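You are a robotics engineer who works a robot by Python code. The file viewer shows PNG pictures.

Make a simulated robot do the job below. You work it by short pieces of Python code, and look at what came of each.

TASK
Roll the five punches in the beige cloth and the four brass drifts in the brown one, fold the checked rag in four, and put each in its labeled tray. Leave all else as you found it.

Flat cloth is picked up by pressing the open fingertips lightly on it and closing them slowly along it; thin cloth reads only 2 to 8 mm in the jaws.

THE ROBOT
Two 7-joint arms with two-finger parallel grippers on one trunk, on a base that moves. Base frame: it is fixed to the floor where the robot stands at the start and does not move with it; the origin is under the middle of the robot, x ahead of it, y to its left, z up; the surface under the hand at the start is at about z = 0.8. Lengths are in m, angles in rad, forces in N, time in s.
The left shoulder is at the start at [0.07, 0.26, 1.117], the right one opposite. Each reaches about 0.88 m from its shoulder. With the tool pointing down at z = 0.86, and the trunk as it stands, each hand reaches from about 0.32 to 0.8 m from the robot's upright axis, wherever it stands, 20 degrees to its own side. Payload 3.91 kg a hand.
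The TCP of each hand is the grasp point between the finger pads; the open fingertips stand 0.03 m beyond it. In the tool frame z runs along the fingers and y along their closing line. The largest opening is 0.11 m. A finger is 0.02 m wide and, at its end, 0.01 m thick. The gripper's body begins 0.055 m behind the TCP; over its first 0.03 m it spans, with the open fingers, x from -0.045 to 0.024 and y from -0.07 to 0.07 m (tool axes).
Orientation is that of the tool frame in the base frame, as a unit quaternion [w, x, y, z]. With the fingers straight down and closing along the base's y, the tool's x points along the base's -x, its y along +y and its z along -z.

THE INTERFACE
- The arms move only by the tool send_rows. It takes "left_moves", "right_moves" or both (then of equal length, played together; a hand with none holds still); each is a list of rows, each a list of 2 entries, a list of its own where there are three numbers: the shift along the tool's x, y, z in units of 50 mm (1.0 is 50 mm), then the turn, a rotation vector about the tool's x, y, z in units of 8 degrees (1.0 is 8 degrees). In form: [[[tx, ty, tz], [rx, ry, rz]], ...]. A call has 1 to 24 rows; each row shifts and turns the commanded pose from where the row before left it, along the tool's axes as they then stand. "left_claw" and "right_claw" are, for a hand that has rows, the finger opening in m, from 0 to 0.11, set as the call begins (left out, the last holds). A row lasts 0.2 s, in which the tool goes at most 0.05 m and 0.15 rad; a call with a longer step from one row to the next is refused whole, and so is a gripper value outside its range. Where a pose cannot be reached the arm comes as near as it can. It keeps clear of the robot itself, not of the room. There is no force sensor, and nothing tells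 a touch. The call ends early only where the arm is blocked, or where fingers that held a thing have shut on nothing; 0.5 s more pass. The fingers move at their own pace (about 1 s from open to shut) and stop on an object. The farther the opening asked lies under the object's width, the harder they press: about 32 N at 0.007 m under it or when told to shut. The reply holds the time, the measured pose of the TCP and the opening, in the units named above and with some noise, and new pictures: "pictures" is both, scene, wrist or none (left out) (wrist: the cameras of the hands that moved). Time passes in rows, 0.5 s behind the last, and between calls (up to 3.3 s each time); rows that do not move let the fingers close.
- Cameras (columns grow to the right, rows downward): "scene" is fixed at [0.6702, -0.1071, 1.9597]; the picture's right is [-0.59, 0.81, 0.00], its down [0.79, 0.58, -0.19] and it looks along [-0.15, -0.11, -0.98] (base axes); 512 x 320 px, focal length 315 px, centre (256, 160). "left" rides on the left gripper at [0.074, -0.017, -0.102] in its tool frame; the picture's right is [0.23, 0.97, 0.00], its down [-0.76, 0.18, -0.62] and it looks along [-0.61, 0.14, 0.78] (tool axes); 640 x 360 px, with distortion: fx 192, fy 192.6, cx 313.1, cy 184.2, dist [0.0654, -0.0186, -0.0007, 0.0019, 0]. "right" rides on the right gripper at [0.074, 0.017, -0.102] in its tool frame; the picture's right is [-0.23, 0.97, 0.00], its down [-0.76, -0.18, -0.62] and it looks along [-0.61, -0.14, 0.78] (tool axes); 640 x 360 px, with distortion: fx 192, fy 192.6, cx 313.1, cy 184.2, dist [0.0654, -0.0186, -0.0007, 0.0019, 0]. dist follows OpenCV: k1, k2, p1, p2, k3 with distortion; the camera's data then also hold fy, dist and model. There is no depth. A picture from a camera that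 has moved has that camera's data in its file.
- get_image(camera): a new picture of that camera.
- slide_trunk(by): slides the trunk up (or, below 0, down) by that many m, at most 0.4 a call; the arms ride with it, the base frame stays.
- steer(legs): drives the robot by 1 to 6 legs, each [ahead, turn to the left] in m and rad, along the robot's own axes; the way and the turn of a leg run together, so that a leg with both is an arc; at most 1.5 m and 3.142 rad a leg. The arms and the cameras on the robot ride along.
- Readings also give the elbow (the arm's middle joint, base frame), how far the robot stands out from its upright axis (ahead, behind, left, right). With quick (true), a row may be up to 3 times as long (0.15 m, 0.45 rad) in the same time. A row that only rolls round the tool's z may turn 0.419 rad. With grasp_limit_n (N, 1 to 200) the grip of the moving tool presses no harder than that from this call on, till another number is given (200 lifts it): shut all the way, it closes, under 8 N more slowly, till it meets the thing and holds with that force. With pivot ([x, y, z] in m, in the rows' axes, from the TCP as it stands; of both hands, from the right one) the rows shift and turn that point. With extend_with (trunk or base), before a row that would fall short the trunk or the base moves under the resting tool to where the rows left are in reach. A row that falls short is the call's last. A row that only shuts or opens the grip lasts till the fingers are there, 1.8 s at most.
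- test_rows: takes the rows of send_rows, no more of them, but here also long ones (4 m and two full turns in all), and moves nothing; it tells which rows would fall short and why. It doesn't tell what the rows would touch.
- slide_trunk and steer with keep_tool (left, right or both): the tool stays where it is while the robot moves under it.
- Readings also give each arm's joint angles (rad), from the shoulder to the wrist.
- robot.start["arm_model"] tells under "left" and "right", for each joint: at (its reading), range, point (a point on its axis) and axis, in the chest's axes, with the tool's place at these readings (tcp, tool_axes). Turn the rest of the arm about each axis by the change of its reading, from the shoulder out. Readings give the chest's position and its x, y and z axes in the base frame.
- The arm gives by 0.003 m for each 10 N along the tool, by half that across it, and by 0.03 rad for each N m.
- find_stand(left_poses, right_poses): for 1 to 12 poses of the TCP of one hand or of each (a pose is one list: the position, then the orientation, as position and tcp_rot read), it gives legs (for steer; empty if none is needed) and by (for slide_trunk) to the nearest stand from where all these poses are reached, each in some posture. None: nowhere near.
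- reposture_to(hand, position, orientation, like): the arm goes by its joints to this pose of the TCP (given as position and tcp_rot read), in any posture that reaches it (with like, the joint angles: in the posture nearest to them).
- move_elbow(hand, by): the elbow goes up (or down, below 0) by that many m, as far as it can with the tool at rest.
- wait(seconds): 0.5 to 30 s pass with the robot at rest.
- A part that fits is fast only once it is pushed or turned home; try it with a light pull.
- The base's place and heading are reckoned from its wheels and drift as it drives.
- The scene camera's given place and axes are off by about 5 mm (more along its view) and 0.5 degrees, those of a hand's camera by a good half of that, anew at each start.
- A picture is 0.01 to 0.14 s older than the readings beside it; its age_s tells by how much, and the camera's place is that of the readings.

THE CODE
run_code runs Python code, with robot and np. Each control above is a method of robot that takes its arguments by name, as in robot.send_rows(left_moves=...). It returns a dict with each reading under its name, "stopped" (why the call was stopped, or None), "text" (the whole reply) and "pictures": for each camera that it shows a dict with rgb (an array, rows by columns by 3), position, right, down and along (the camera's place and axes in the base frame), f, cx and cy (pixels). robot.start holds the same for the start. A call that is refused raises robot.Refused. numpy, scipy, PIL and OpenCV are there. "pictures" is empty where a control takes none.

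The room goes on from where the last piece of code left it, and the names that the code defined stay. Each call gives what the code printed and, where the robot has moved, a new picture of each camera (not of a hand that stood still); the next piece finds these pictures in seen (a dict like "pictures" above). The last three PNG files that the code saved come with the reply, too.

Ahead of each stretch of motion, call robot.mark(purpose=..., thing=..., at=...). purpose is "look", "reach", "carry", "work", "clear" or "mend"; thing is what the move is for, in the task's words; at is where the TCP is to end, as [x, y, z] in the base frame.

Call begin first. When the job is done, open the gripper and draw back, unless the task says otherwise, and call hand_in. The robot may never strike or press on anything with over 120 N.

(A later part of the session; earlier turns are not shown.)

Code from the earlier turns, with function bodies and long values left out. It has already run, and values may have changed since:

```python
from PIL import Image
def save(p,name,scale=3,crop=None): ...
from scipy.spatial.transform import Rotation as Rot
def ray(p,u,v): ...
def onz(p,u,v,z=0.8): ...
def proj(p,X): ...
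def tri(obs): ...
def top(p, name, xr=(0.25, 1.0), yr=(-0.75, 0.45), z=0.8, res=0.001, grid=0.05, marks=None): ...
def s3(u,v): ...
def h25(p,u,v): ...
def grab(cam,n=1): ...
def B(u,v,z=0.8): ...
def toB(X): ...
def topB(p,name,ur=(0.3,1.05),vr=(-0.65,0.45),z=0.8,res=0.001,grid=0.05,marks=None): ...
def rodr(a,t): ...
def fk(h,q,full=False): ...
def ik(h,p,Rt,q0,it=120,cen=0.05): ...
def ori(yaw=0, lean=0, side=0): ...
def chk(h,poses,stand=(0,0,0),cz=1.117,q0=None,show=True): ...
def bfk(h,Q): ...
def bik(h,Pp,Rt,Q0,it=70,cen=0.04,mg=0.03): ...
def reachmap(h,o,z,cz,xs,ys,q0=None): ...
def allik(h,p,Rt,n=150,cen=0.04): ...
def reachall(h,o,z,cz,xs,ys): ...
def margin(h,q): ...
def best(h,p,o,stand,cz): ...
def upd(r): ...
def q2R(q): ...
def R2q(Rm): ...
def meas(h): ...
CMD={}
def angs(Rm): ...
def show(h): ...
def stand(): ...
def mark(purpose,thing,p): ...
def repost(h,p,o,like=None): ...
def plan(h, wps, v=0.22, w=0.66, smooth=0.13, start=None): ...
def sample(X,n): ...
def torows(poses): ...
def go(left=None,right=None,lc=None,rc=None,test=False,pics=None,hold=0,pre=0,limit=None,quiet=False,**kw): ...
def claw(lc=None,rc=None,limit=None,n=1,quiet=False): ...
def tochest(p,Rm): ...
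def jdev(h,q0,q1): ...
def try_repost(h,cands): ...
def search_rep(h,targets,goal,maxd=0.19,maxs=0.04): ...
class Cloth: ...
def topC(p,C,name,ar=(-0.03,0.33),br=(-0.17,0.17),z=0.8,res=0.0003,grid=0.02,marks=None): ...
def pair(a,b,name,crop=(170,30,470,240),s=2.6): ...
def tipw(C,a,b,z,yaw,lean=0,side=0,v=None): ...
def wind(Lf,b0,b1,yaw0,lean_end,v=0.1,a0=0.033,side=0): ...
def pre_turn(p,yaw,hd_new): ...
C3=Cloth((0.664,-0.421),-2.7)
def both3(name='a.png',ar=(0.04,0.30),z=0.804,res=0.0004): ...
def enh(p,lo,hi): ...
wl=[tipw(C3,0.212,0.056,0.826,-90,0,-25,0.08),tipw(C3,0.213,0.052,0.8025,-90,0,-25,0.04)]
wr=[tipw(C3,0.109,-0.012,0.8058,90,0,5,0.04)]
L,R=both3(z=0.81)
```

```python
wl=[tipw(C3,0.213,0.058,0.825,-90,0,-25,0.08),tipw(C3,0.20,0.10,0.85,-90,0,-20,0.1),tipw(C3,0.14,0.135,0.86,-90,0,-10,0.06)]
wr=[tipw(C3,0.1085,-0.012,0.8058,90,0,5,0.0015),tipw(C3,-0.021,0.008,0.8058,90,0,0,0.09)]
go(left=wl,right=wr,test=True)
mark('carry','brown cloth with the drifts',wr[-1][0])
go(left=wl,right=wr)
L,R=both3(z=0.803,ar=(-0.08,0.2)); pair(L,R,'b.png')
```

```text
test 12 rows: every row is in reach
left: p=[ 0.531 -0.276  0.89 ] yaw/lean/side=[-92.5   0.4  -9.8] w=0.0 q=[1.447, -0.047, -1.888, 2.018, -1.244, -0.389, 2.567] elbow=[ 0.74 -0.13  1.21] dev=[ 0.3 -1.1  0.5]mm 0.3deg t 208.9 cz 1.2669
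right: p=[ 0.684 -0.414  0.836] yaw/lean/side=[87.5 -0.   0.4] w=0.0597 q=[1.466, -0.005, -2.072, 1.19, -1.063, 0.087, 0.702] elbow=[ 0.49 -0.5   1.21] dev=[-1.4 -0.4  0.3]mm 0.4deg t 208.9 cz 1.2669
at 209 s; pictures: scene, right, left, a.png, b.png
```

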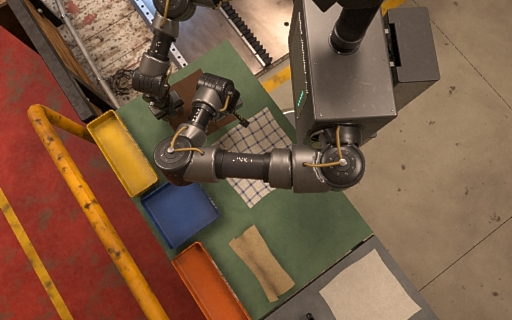

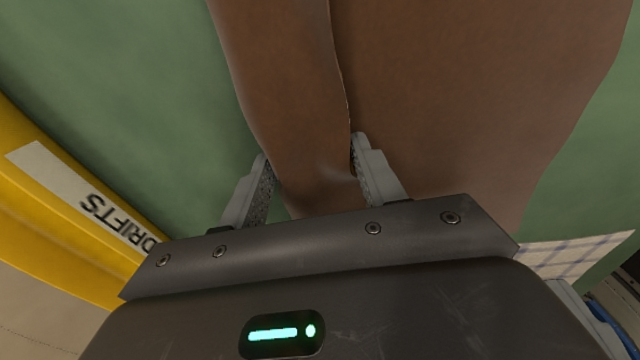

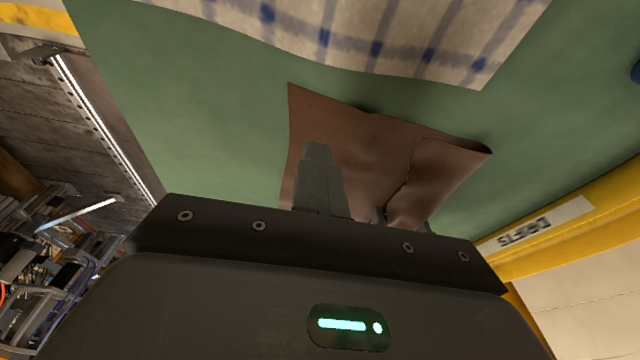

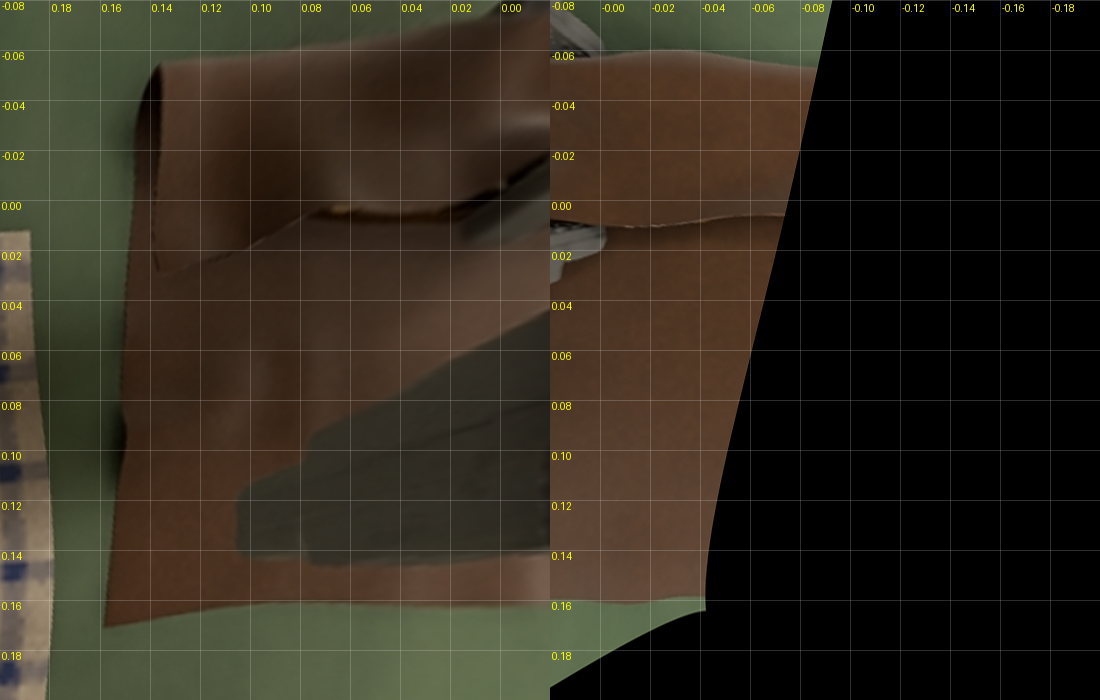

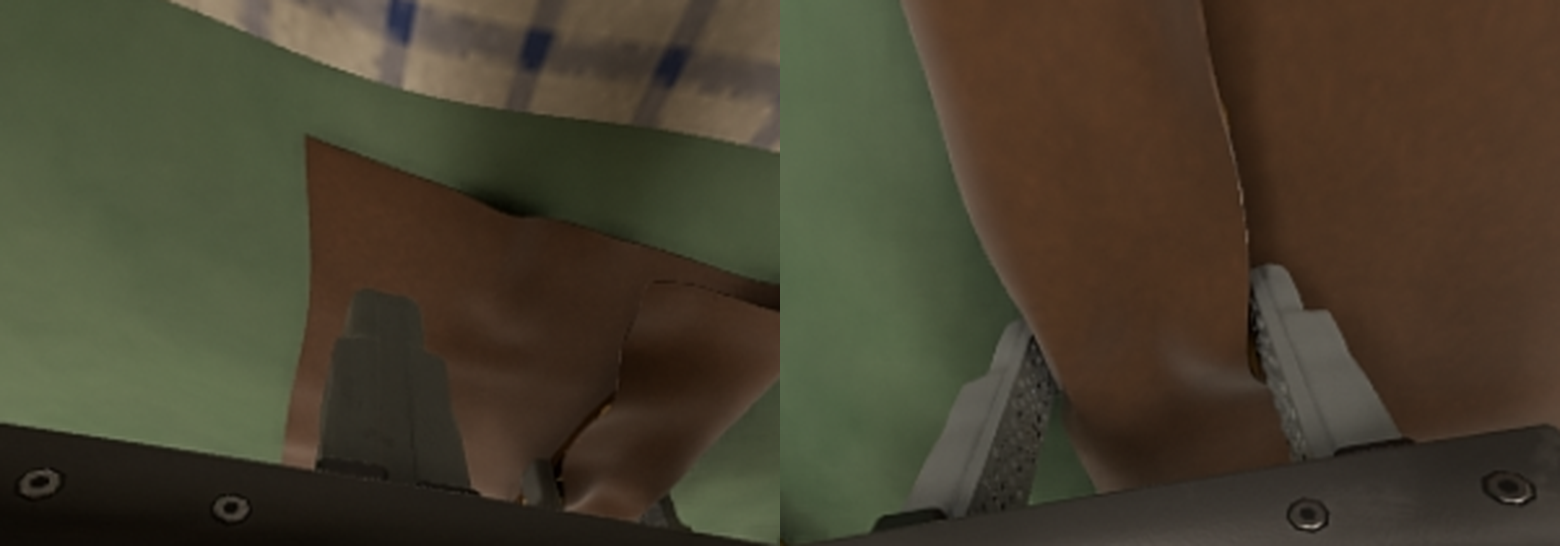

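```python
for sd in (0,-4,-8):
    go(left=[tipw(C3,0.134,0.112,0.825,-90,0,sd,0.1),tipw(C3,0.134,0.112,0.7985,-90,0,sd,0.05)],test=True)
mark('clear','brown cloth with the drifts',tipw(C3,-0.018,0.008,0.85,90,0,0)[0])
go(right=[tipw(C3,-0.021,0.008,0.8075,90,0,0,0.01),tipw(C3,-0.020,0.008,0.85,90,0,0,0.1)],rc=0.082,limit=200,pre=2)
R=grab('right',3);L=grab('left',3);pair(L,R,'b.png',crop=(170,0,500,240),s=2.4)
```

```text
test 7 rows: every row is in reach
test 7 rows: every row is in reach
test 7 rows: every row is in reach
right: p=[ 0.683 -0.414  0.88 ] yaw/lean/side=[87.5  0.3  0. ] w=0.0817 q=[1.557, 0.014, -2.047, 1.288, -1.11, 0.119, 0.761] elbow=[ 0.49 -0.51  1.25] dev=[-0.8 -0.2  0.2]mm 0.3deg t 211.1 cz 1.2663
at 211 s; pictures: scene, right, b.png
```

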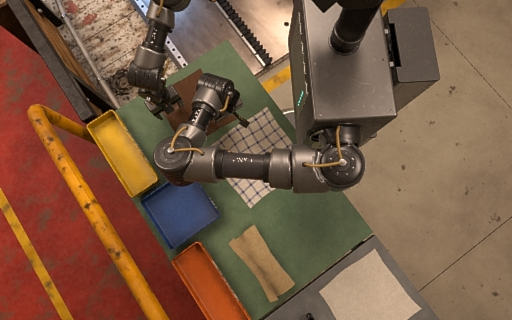

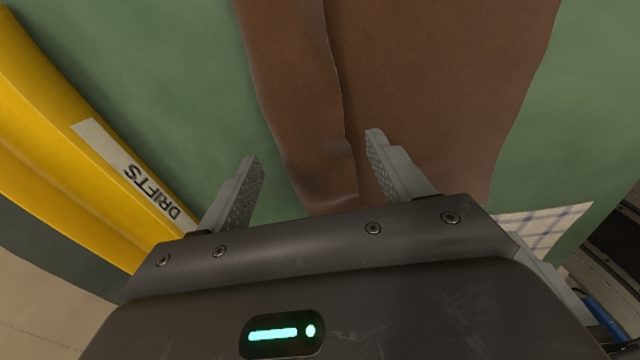

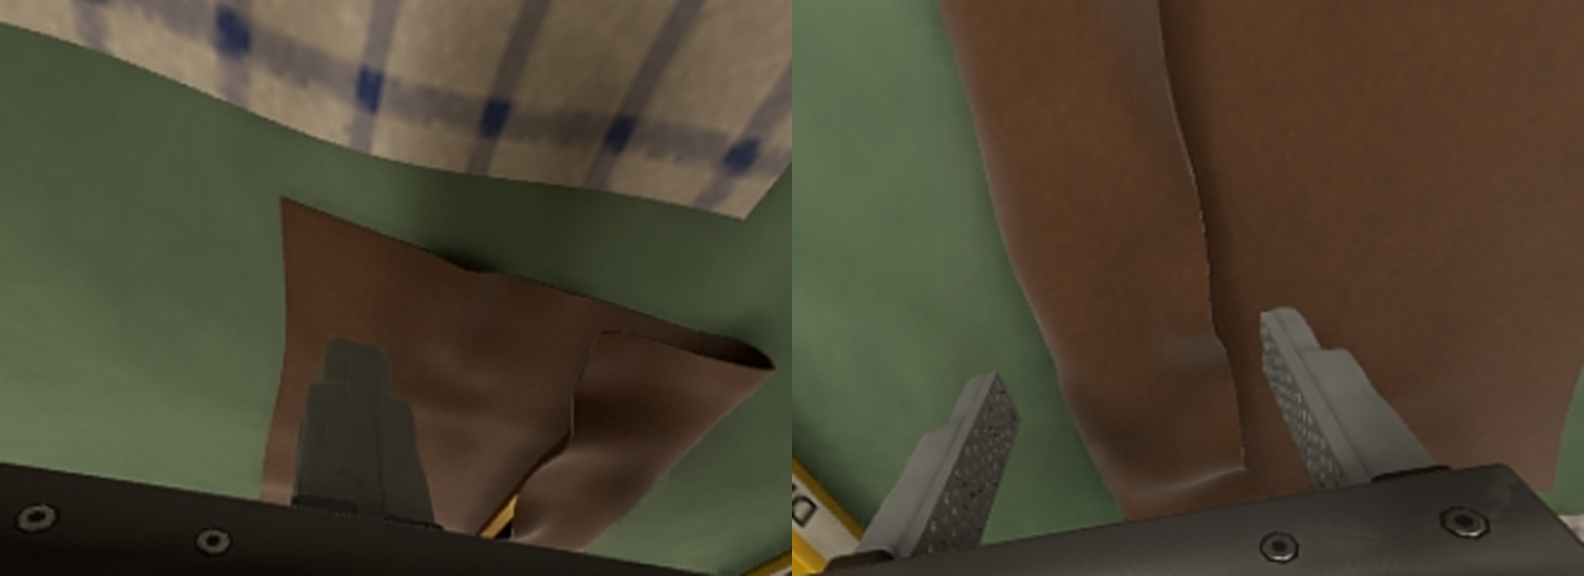

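```python
wl=[tipw(C3,0.134,0.116,0.82,-90,0,-2,0.05)]
wr=[tipw(C3,0.05,-0.045,0.855,90,0,0,0.16),tipw(C3,0.125,-0.066,0.84,90,0,0,0.14),tipw(C3,0.134,-0.066,0.82,90,0,0,0.07)]
go(left=wl,right=wr,test=True)
mark('reach','brown cloth',wr[-1][0])
go(left=wl,right=wr,lc=0.042,rc=0.042)
L,R=both3(z=0.8015,ar=(-0.08,0.2)); pair(L,R,'b.png')
```

```text
test 9 rows: every row is in reach
left: p=[ 0.536 -0.298  0.85 ] yaw/lean/side=[-92.5   0.3  -1.9] w=0.0418 q=[1.395, -0.133, -1.923, 1.749, -1.251, -0.251, 2.414] elbow=[ 0.71 -0.15  1.19] dev=[ 0.4 -0.8  0.4]mm 0.3deg t 213.4 cz 1.264
right: p=[ 0.526 -0.481  0.85 ] yaw/lean/side=[87.5  0.3  0. ] w=0.0418 q=[1.538, 0.426, -2.105, 1.852, -1.051, -0.171, 0.845] elbow=[ 0.39 -0.63  1.24] dev=[-0.9 -0.1  0.3]mm 0.3deg t 213.4 cz 1.264
at 213 s; pictures: scene, right, left, a.png, b.png
```

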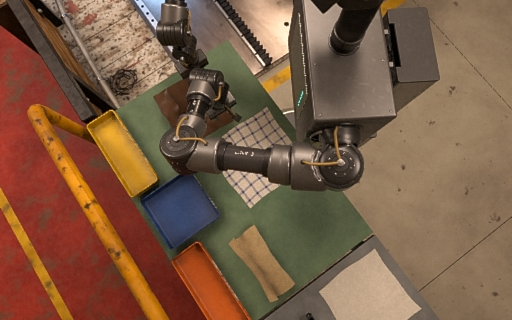

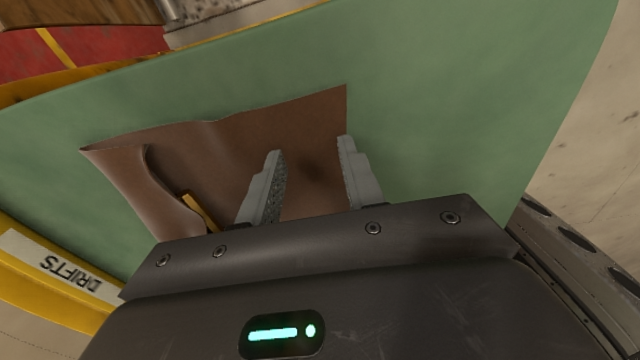

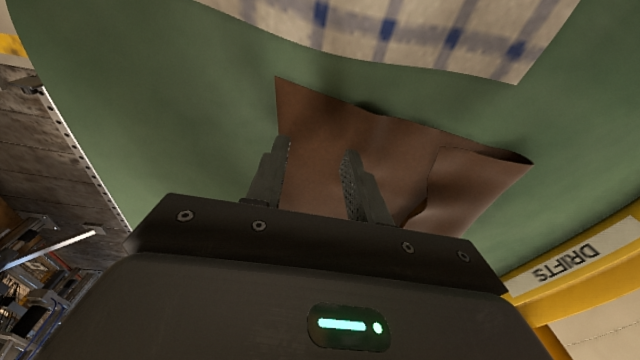

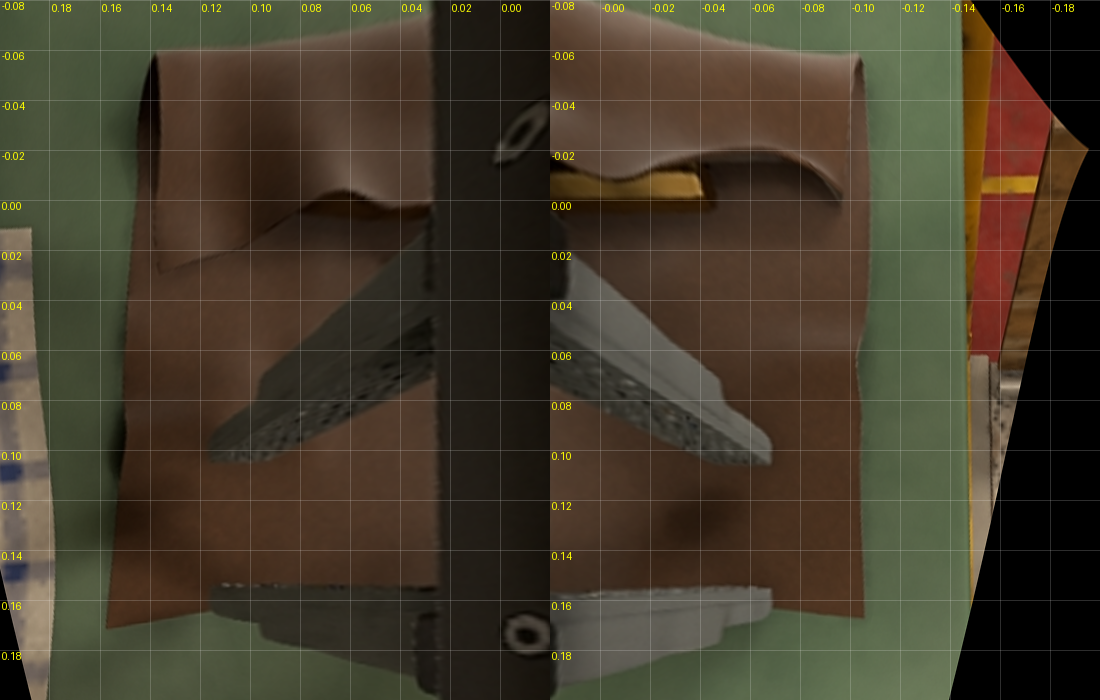

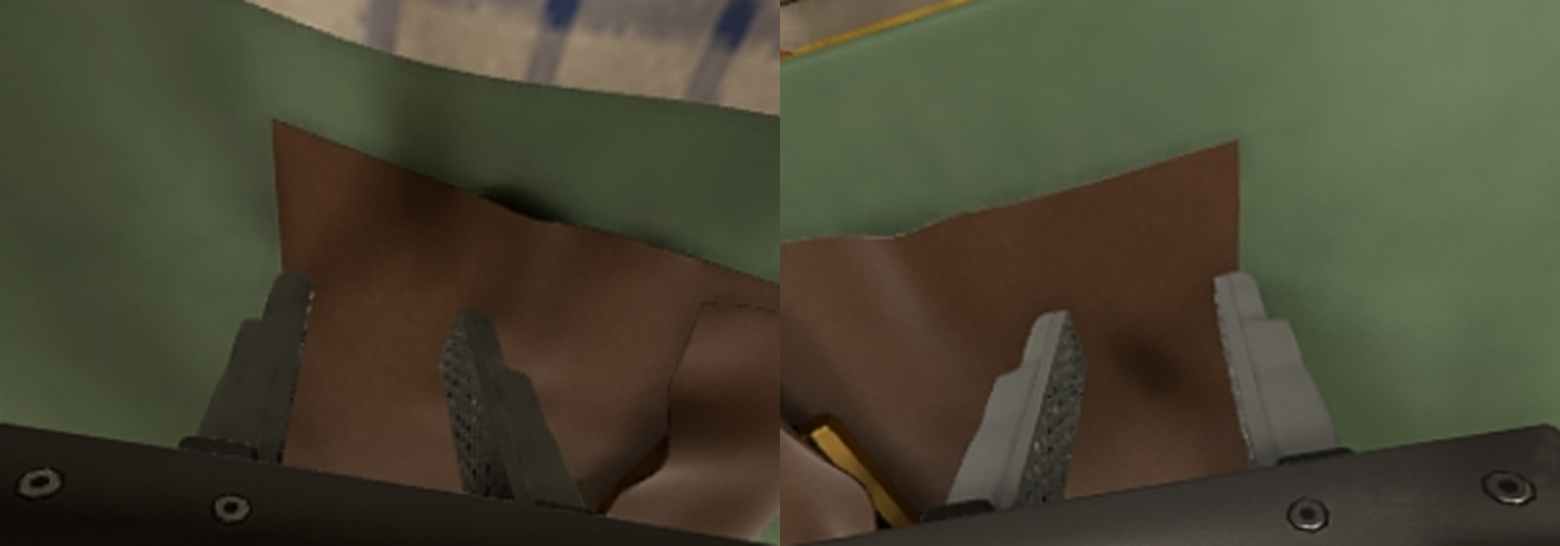

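```python
wl=[tipw(C3,0.136,0.114,0.7985,-90,0,-1,0.05)]
wr=[tipw(C3,0.136,-0.066,0.7985,90,0,0,0.05)]
mark('reach','brown cloth',wr[-1][0])
go(left=wl,right=wr)
claw(lc=0,rc=0,limit=7)
L,R=both3(z=0.8015,ar=(-0.08,0.2)); pair(L,R,'b.png')
```

```text
left: p=[ 0.534 -0.3    0.832] yaw/lean/side=[-92.6   0.1  -1.1] w=0.0414 q=[1.36, -0.157, -1.965, 1.679, -1.22, -0.258, 2.372] elbow=[ 0.7  -0.16  1.18] dev=[ 0.4 -0.3  3.1]mm 0.1deg t 214.5 cz 1.2674
right: p=[ 0.524 -0.48   0.831] yaw/lean/side=[87.5  0.2 -0.1] w=0.0418 q=[1.489, 0.419, -2.117, 1.806, -1.023, -0.201, 0.81] elbow=[ 0.39 -0.62  1.22] dev=[-0.5  0.2  2.8]mm 0.3deg t 214.5 cz 1.2674
left: p=[ 0.534 -0.301  0.832] yaw/lean/side=[-92.5   0.2  -1. ] w=0.0027 q=[1.36, -0.157, -1.962, 1.676, -1.223, -0.257, 2.372] elbow=[ 0.7  -0.16  1.18] dev=[ 0.3 -1.2  3.1]mm 0.2deg t 217.6 cz 1.2671
right: p=[ 0.525 -0.48   0.831] yaw/lean/side=[87.5 -0.1  0.2] w=0.0023 q=[1.489, 0.424, -2.114, 1.812, -1.018, -0.204, 0.808] elbow=[ 0.39 -0.63  1.22] dev=[-0.   0.5  2.9]mm 0.3deg t 217.6 cz 1.2671
at 218 s; pictures: scene, right, left, a.png, b.png
```

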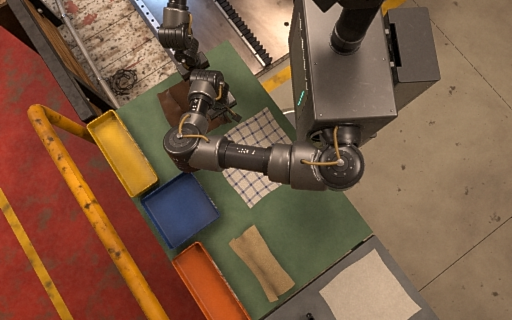

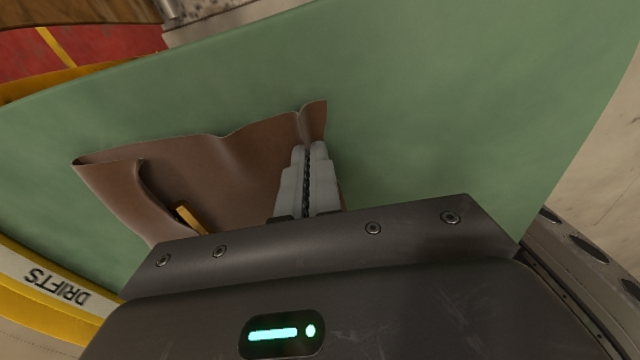

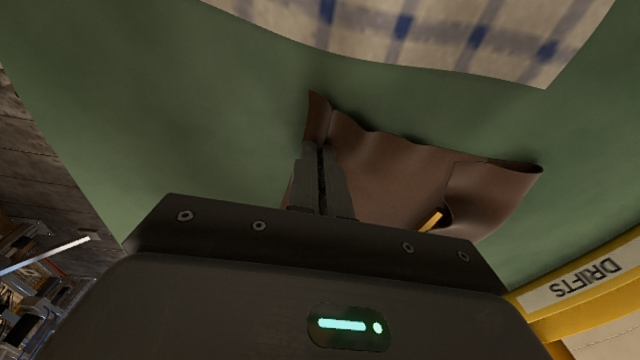

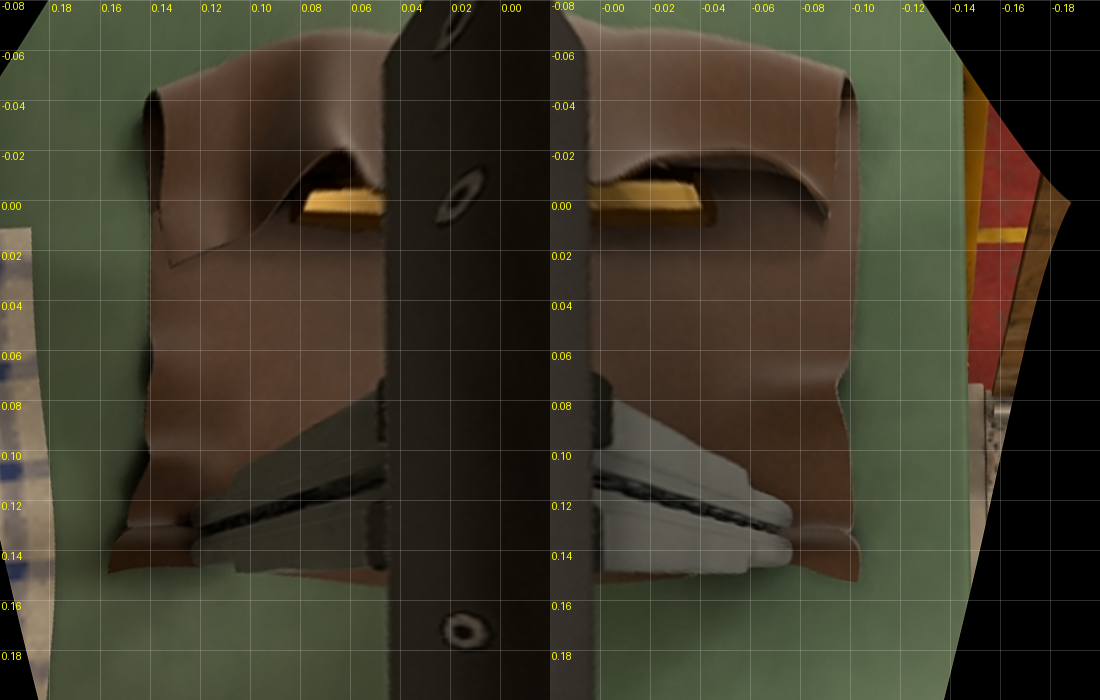

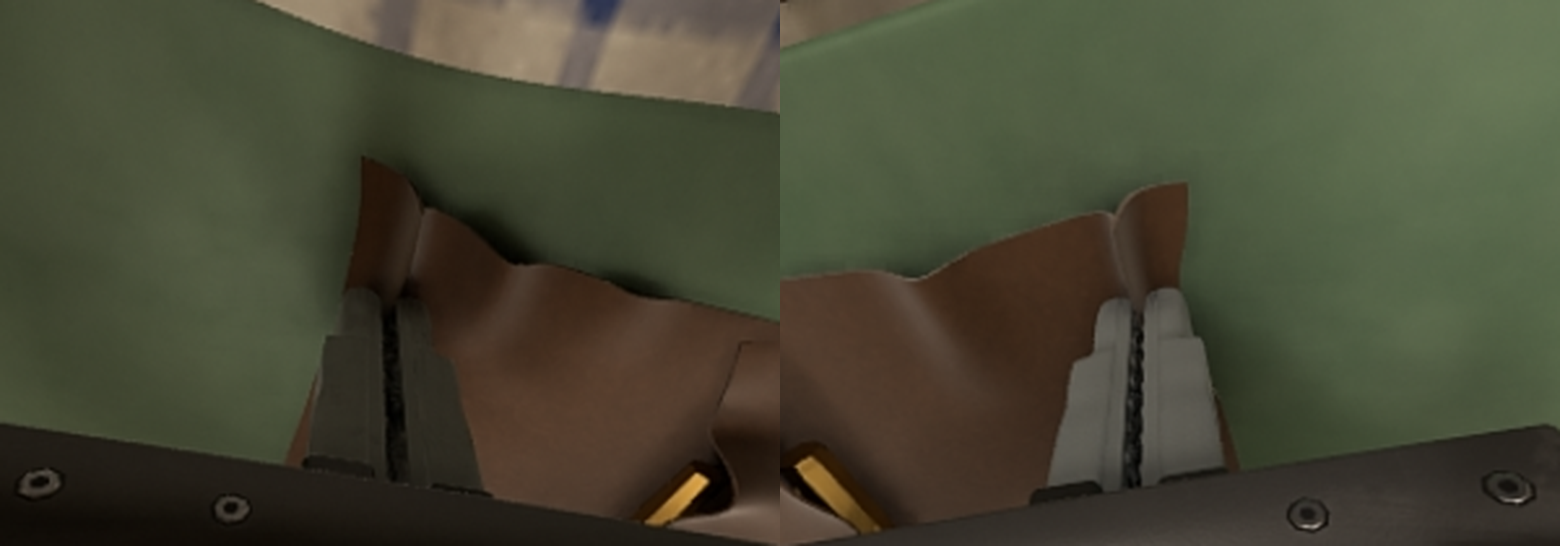

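```python
def wind3(Lf,b0,b1,lean_end,yaw0,side=0,v=0.11,a0=0.008):
    pts=[]
    for ang,f,piv,used in [(20,0.08,(a0,0.803),0),(50,0.22,(a0,0.803),0),(90,0.42,(a0,0.803),0),(125,0.62,(a0-0.002,0.816),0.014),(150,0.78,(a0-0.002,0.816),0.014),(170,0.9,(a0-0.002,0.816),0.014)]:
        r=Lf-0.006-used; pts.append((piv[0]+r*np.cos(np.radians(ang)),piv[1]+r*np.sin(np.radians(ang)),f))
    pts.append((a0-0.059-(Lf-0.004-0.014-0.058)+0.002,0.811,1.0))
    print(np.round(pts,3).tolist())
    return [tipw(C3,a,b0+(b1-b0)*f,z,yaw0,lean_end*f,side*f,v) for a,z,f in pts]
wl=wind3(0.127,0.114,0.114,-18,-90,side=-3)
wr=wind3(0.127,-0.066,-0.066,-14,90)
go(left=wl,right=wr,test=True)
```

```text
[[0.122, 0.844, 0.08], [0.086, 0.896, 0.22], [0.008, 0.924, 0.42], [-0.055, 0.904, 0.62], [-0.087, 0.869, 0.78], [-0.099, 0.835, 0.9], [-0.1, 0.811, 1.0]]
[[0.122, 0.844, 0.08], [0.086, 0.896, 0.22], [0.008, 0.924, 0.42], [-0.055, 0.904, 0.62], [-0.087, 0.869, 0.78], [-0.099, 0.835, 0.9], [-0.1, 0.811, 1.0]]
test 19 rows: every row is in reach
at 218 s; pictures: scene
```

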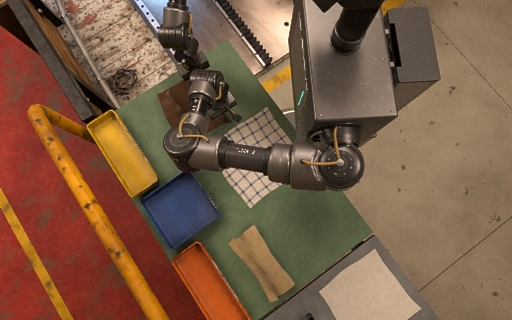

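```python
mark('work','brown cloth',wr[-1][0])
go(left=wl,right=wr,lc=0,rc=0,limit=25,pre=1)
L,R=both3(z=0.81,ar=(-0.16,0.1)); pair(L,R,'b.png',crop=(120,0,520,240),s=2)
```

```text
left: p=[ 0.761 -0.31   0.84 ] yaw/lean/side=[-93.  -17.7  -3.8] w=0.0023 q=[1.511, 0.005, -2.155, 1.428, -1.066, -0.286, 2.004] elbow=[ 0.75 -0.12  1.23] dev=[ 0.5 -0.2  0.7]mm 0.2deg t 222.1 cz 1.2656
right: p=[ 0.752 -0.491  0.84 ] yaw/lean/side=[ 87.2 -13.7  -0.8] w=0.0023 q=[1.456, 0.054, -2.098, 0.997, -0.843, 0.063, 0.51] elbow=[ 0.48 -0.52  1.21] dev=[-1.   0.1  0.1]mm 0.3deg t 222.1 cz 1.2656
at 222 s; pictures: scene, right, left, a.png, b.png
```

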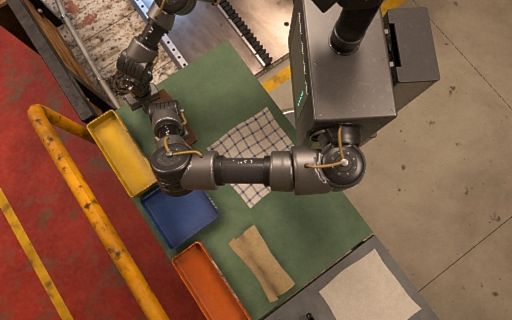

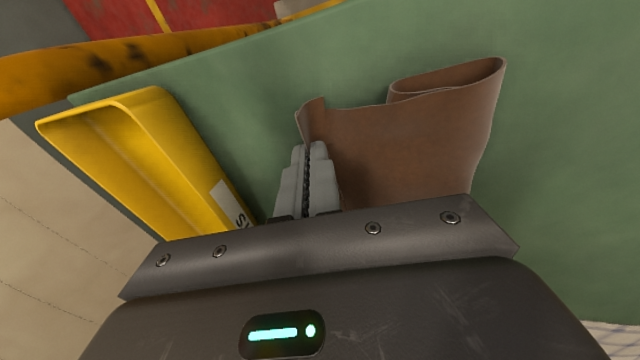

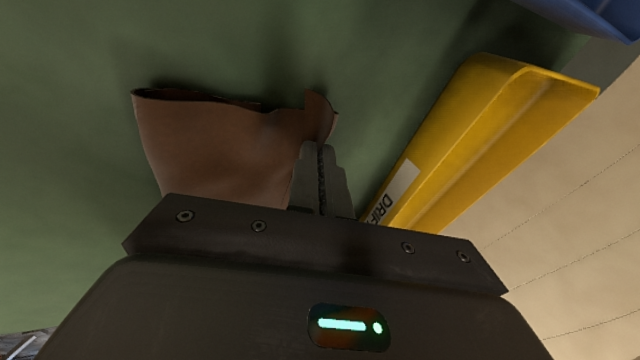

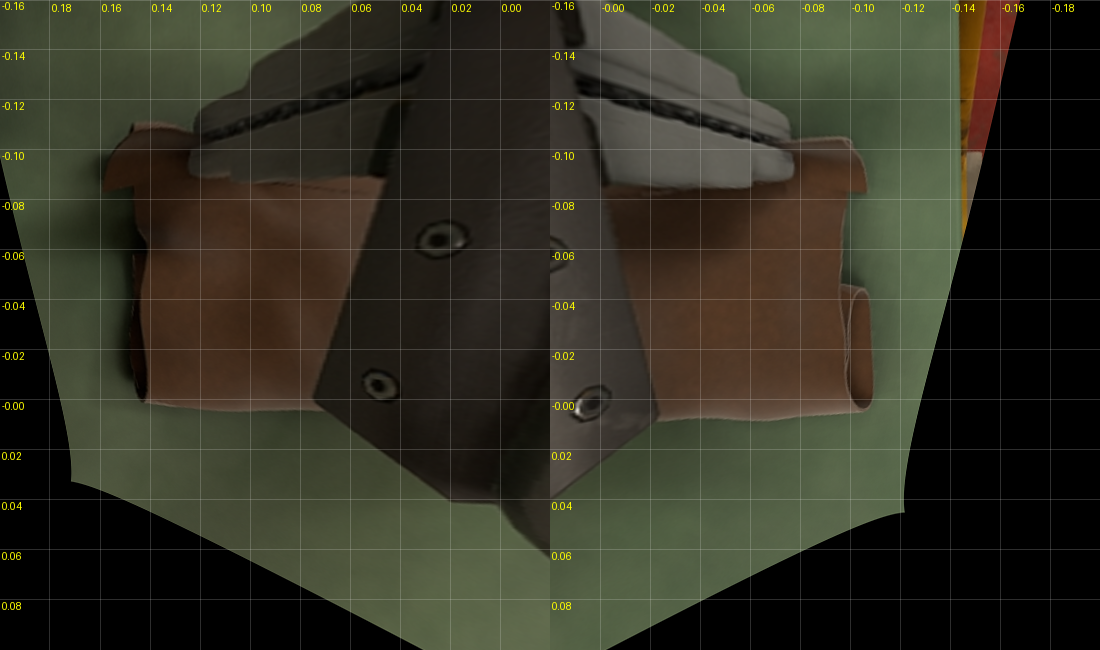

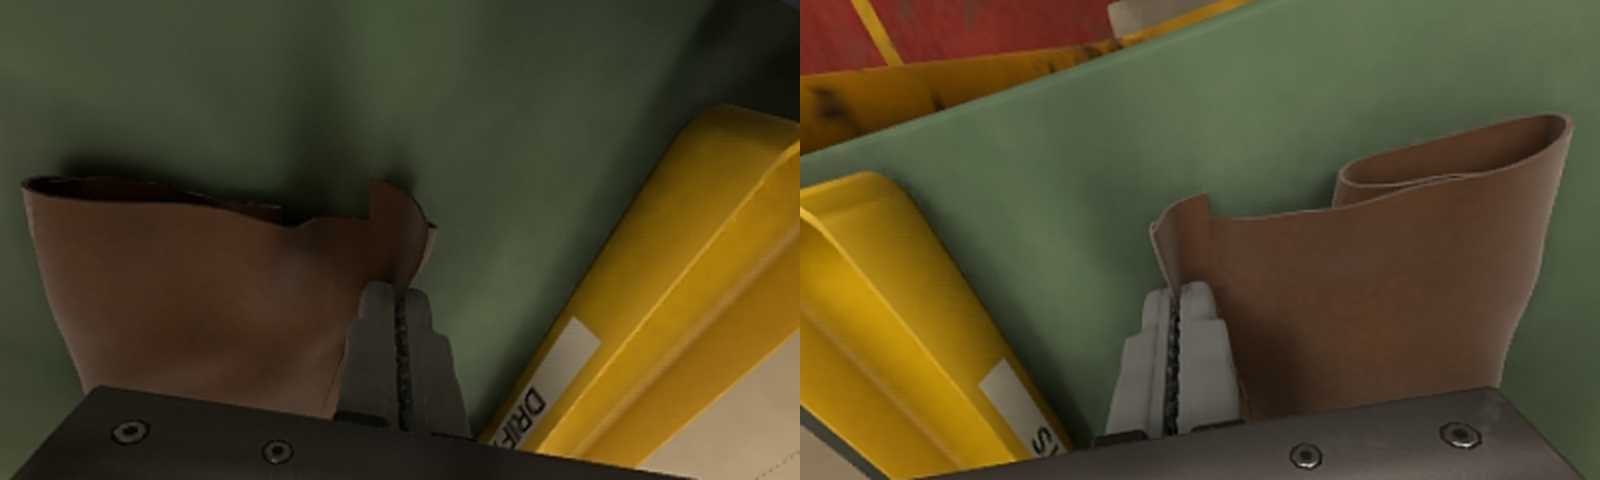

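```python
st,cz=stand(); print(st,cz)
def rel(x,y,z,yaw,lean=0,side=0):
    st,_=stand(); Rz=Rot.from_euler('z',st[2],degrees=True).as_matrix()
    return Rz@np.array([x,y,0])+np.array([st[0],st[1],z]), Rz@ori(yaw,lean,side)
wl=[tipw(C3,-0.104,0.114,0.835,-90,-18,-3,0.08),tipw(C3,-0.09,0.125,0.89,-95,-13,-2,0.18),rel(0.42,0.105,0.95,-90)+(0.22,)]
wr=[tipw(C3,-0.104,-0.066,0.835,90,-14,0,0.08),tipw(C3,-0.08,-0.06,0.89,85,-11,0,0.18),rel(0.42,-0.135,0.95,90)+(0.22,)]
go(left=wl,right=wr,test=True)
mark('clear','brown cloth',wr[-1][0])
go(left=wl,right=wr,lc=0.042,rc=0.042,limit=200,pre=2)
L,R=both3(z=0.81,ar=(-0.16,0.1)); save(grab('scene',3),'b.png',3)
```

```text
(np.float64(0.25189327718821186), np.float64(-0.06525447806382852), np.float64(-33.51290094599349)) 1.2656
test 10 rows: every row is in reach
left: p=[ 0.66  -0.21   0.951] yaw/lean/side=[-123.4   -0.2   -0.1] w=0.0422 q=[1.752, 0.213, -2.039, 2.058, -1.11, -0.038, 1.798] elbow=[ 0.79 -0.05  1.32] dev=[ 0.2 -0.5  0.7]mm 0.3deg t 225.5 cz 1.2683
right: p=[ 0.527 -0.41   0.95 ] yaw/lean/side=[56.6 -0.2 -0.3] w=0.0422 q=[1.689, 0.321, -1.955, 2.101, -1.218, -0.079, 1.744] elbow=[ 0.42 -0.6   1.3 ] dev=[-0.9 -0.2  0.2]mm 0.4deg t 225.5 cz 1.2683
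at 225 s; pictures: scene, right, left, a.png, b.png
```

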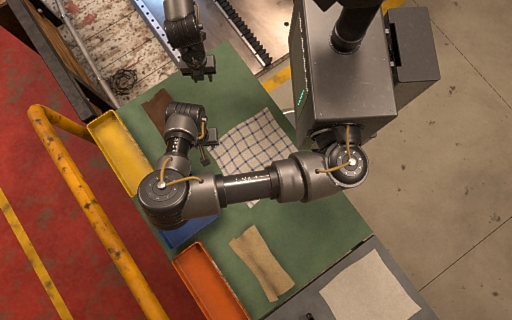

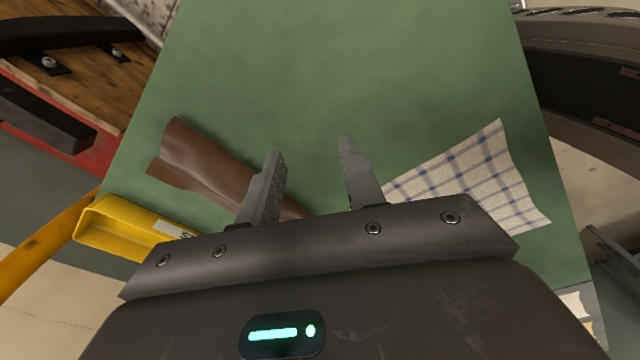

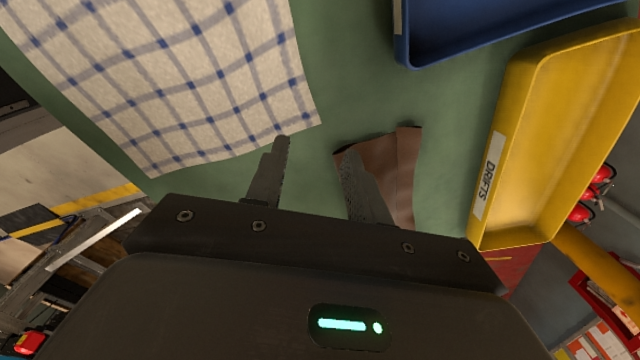

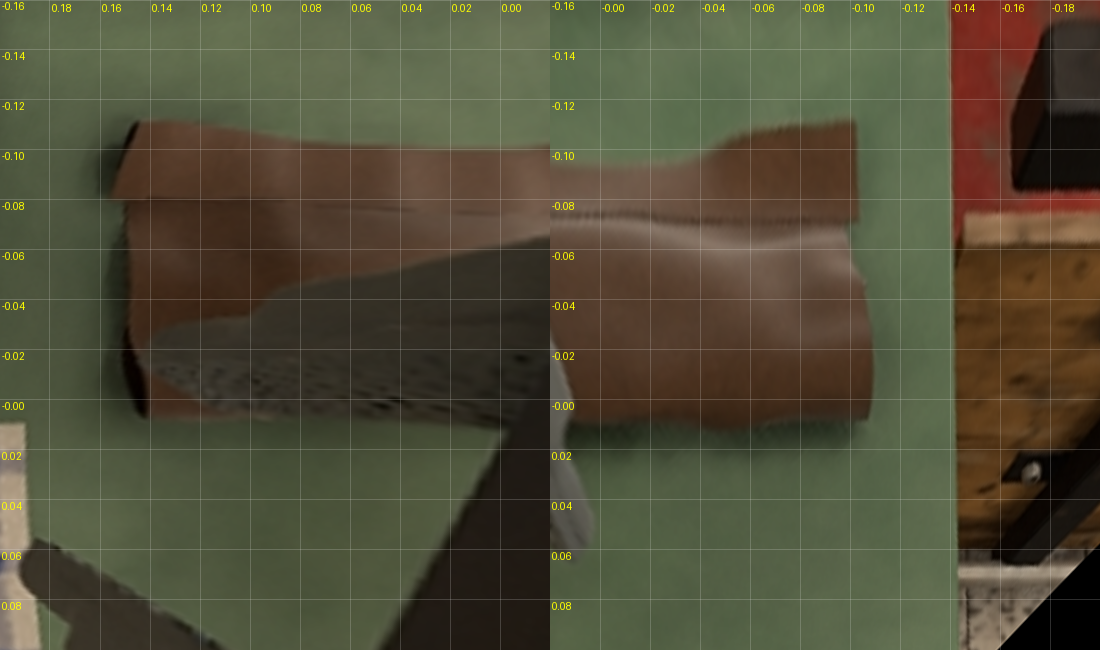

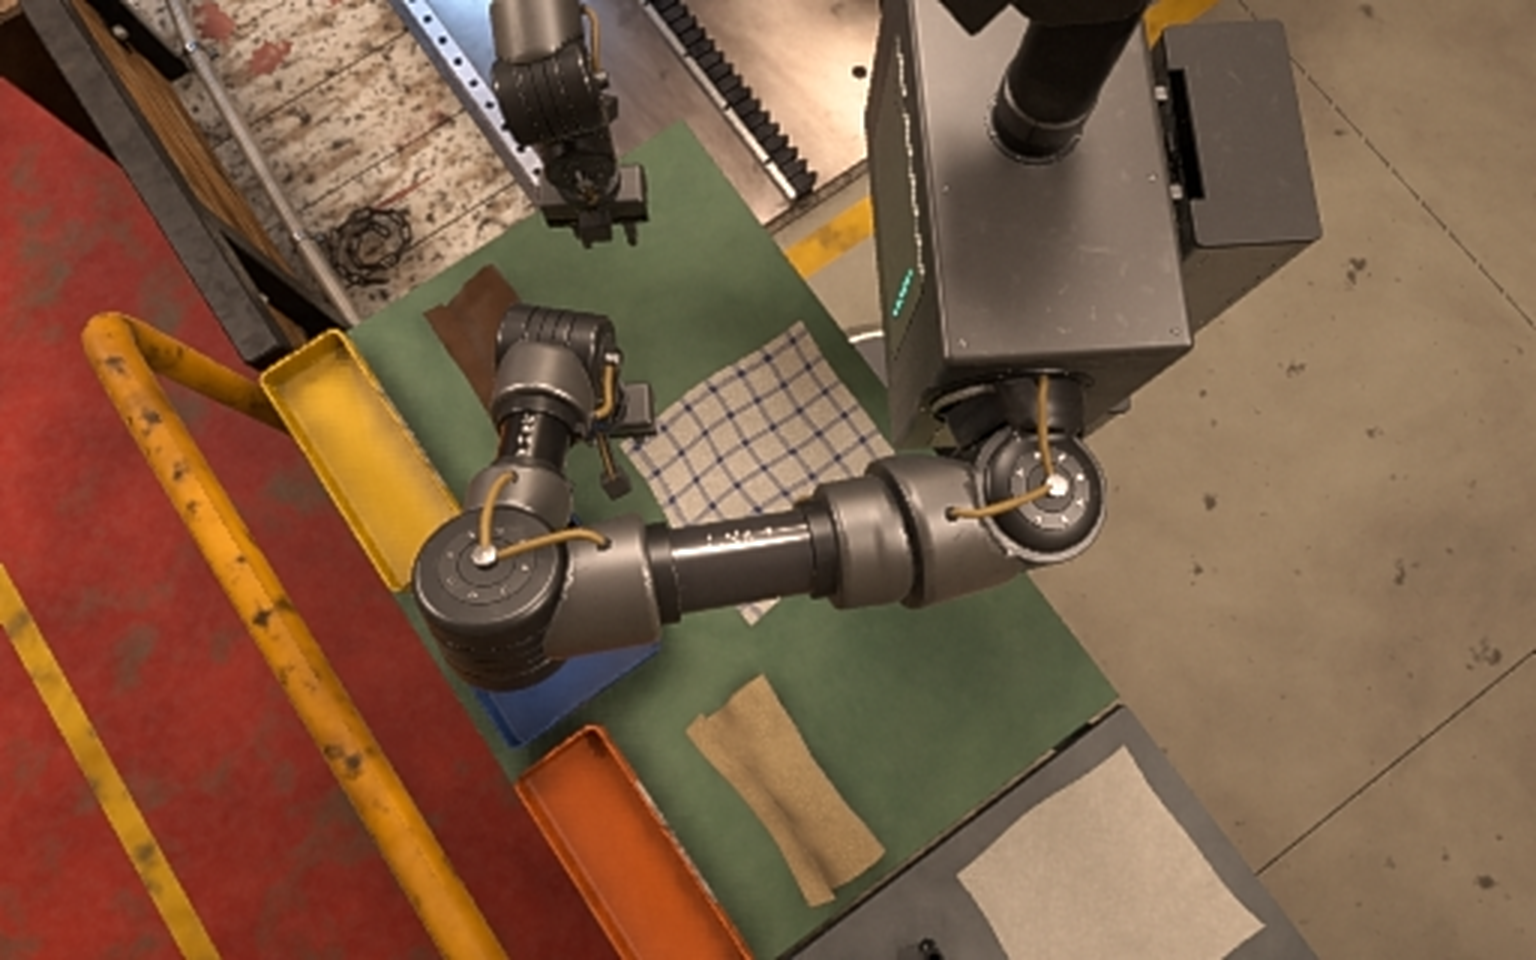

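```python
def pairw(c,phi,half,z,tilt=0,lean=0,v=None):
    # fingertip-centre pair: c=(u,v), phi = turn of the pair (deg), returns left,right waypoints (bench frame)
    Rz=Rot.from_euler('z',phi,degrees=True).as_matrix(); out=[]
    for s,yaw in ((1,-90),(-1,90)):
        o=Rz@ori(yaw,lean,-s*tilt); p=np.array([c[0],c[1],z])+Rz@np.array([0,s*half,0])-0.03*o[:,2]
        out.append((p,o) if v is None else (p,o,v))
    return out
def emu(w,newst):
    st,_=stand(); Rn=Rot.from_euler('z',newst[2],degrees=True).as_matrix(); Rs=Rot.from_euler('z',st[2],degrees=True).as_matrix()
    return (Rs@Rn.T@(w[0]-np.array([newst[0],newst[1],0]))+np.array([st[0],st[1],0]),Rs@Rn.T@w[1])+tuple(w[2:])
for ur in (0.252,0.20,0.15):
  for sg in (1,-1):
    ns=(ur,-0.07,0); ph=45*sg; n=np.array([np.cos(np.radians(ph)),np.sin(np.radians(ph))]); c=np.array([0.585,-0.084])
    seq=[pairw((0.526,-0.084),0,0.118,0.80),pairw((0.526,-0.084),0,0.118,0.97),pairw(c-0.07*n,ph,0.118,0.95),pairw(c+0.07*n,ph,0.118,0.805),pairw(c+0.07*n,ph,0.118,0.86),
         pairw(c,0,0.08,0.88,8),pairw(c,-ph,0.05,0.80,12),pairw(c,-ph,0.05,0.98,12),pairw((0.78,-0.089),0,0.05,0.98,12,-10),pairw((0.93,-0.089),0,0.05,0.81,12,-20)]
    print('stand',ur,'phi',ph)
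    go(left=[emu(s[0],ns) for s in seq],right=[emu(s[1],ns) for s in seq],test=True)
```

```text
stand 0.252 phi 45
test 50 rows: left hand would fall short: row 3, 4, 5, 6, 7 (row 3: the arm would meet the robot's body; short by 0.023 m and 0.0 rad; another posture of the arm reaches the last pose; with extend_with the robot looks for a place from which the rows are in reach)
right hand would fall short: row 3, 4, 12, 13 (row 3: joint 3, 4 at its end (1 is at the shoulder); short by 0.049 m and 0.0 rad; another posture of the arm reaches the last pose; with extend_with the robot looks for a place from which the rows are in reach)
stand 0.252 phi -45
test 50 rows: left hand would fall short: row 3, 12, 13 (row 3: joint 4 at its end (1 is at the shoulder); short by 0.014 m and 0.0 rad; another posture of the arm reaches the last pose; with extend_with the robot looks for a place from which the rows are in reach)
right hand would fall short: row 3, 4, 5, 6 (row 3: joint 3, 4 at its end (1 is at the shoulder); short by 0.049 m and 0.052 rad; another posture of the arm reaches the last pose; with extend_with the robot looks for a place from which the rows are in reach)
stand 0.2 phi 45
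test 49 rows: left hand would fall short: row 5, 6 (row 5: joint 7 at its end (1 is at the shoulder); short by 0.023 m and 0.192 rad; another posture of the arm reaches the last pose; with extend_with the robot looks for a place from which the rows are in reach)
stand 0.2 phi -45
test 49 rows: right hand would fall short: row 5, 6 (row 5: joint 7 at its end (1 is at the shoulder); short by 0.018 m and 0.157 rad; another posture of the arm reaches the last pose; with extend_with the robot looks for a place from which the rows are in reach)
stand 0.15 phi 45
test 48 rows: left hand would fall short: row 7, 24 (row 7: joint 7 at its end (1 is at the shoulder); short by 0.004 m and 0.035 rad; the last pose is in reach with the trunk moved by -0.1 m; with extend_with the robot looks for a place from which the rows are in reach)
right hand would fall short: row 24 (row 24: joint 3 at its end (1 is at the shoulder); short by 0.022 m and 0.017 rad; the last pose is in reach with the trunk moved by -0.05 m; with extend_with the robot looks for a place from which the rows are in reach)
stand 0.15 phi -45
test 48 rows: left hand would fall short: row 24 (row 24: joint 3 at its end (1 is at the shoulder); short by 0.037 m and 0.035 rad; the last pose is in reach with the trunk moved by -0.1 m; with extend_with the robot looks for a place from which the rows are in reach)
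right hand would fall short: row 7, 24 (row 7: joint 7 at its end (1 is at the shoulder); short by 0.004 m and 0.035 rad; the last pose is in reach with the trunk moved by -0.05 m; with extend_with the robot looks for a place from which the rows are in reach)
at 225 s; pictures: scene
```

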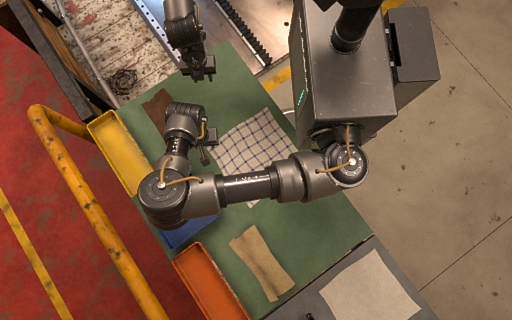

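```python
mark('reach','checked rag',np.array([0.6,-0.2,0.95]))
r=upd(robot.steer(legs=[[-0.064,float(np.radians(29.5))]]))
for h in ('left','right'): CMD[h]=meas(h); show(h)
print(stand()); print(r['text'][-500:])
L=grab('left',4);R=grab('right',4);S=grab('scene',4)
a=topB(L,None,ur=(0.34,0.72),vr=(-0.12,0.14),z=0.8015,res=0.0005,grid=0.02)
b=topB(R,None,ur=(0.34,0.72),vr=(-0.32,-0.06),z=0.8015,res=0.0005,grid=0.02)
I=Image.new('RGB',(a.width+b.width,a.height));I.paste(a,(0,0));I.paste(b,(a.width,0));I.save('a.png')
topB(S,'b.png',res=0.001)
```

```text
left: p=[0.618 0.036 0.95 ] yaw/lean/side=[-93.   -0.1   0.1] w=0.0422 q=[1.752, 0.215, -2.039, 2.058, -1.112, -0.038, 1.796] elbow=[0.65 0.24 1.32] dev=[0. 0. 0.]mm 0.0deg t 227.5 cz 1.2683
right: p=[ 0.603 -0.204  0.95 ] yaw/lean/side=[86.9 -0.1 -0.1] w=0.0422 q=[1.689, 0.321, -1.953, 2.1, -1.218, -0.075, 1.74] elbow=[ 0.61 -0.42  1.3 ] dev=[0. 0. 0.]mm 0.0deg t 227.5 cz 1.2683
((np.float64(0.192148377921862), np.float64(-0.04544723162082913), np.float64(-3.2608892619281002)), np.float64(1.2683))
0.694, 0.03, 1.322]
right_position: [0.5102, -0.3807, 0.9499]
right_tcp_rot: [0.0, -0.566, 0.825, -0.001]
right_gripper_width: 0.0422
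right_joint angles: [1.689, 0.321, -1.953, 2.1, -1.218, -0.075, 1.74]
right_elbow: [0.447, -0.588, 1.301]
trunk travel left (down, up): [-0.778, 0.162]
robot x, y, heading: [0.1687, -0.1017, -0.367]
stands out: [0.5, 0.28, 0.39, 0.42]
chest position: [0.1687, -0.1026, 1.2683]
chest axes: [[0.9319, -0.3626, -0.0008], [0.3626, 0.9319, 0.0007], [0.0005, -0.001, 1.0]]
at 227 s; pictures: scene, right, left, a.png, b.png
```

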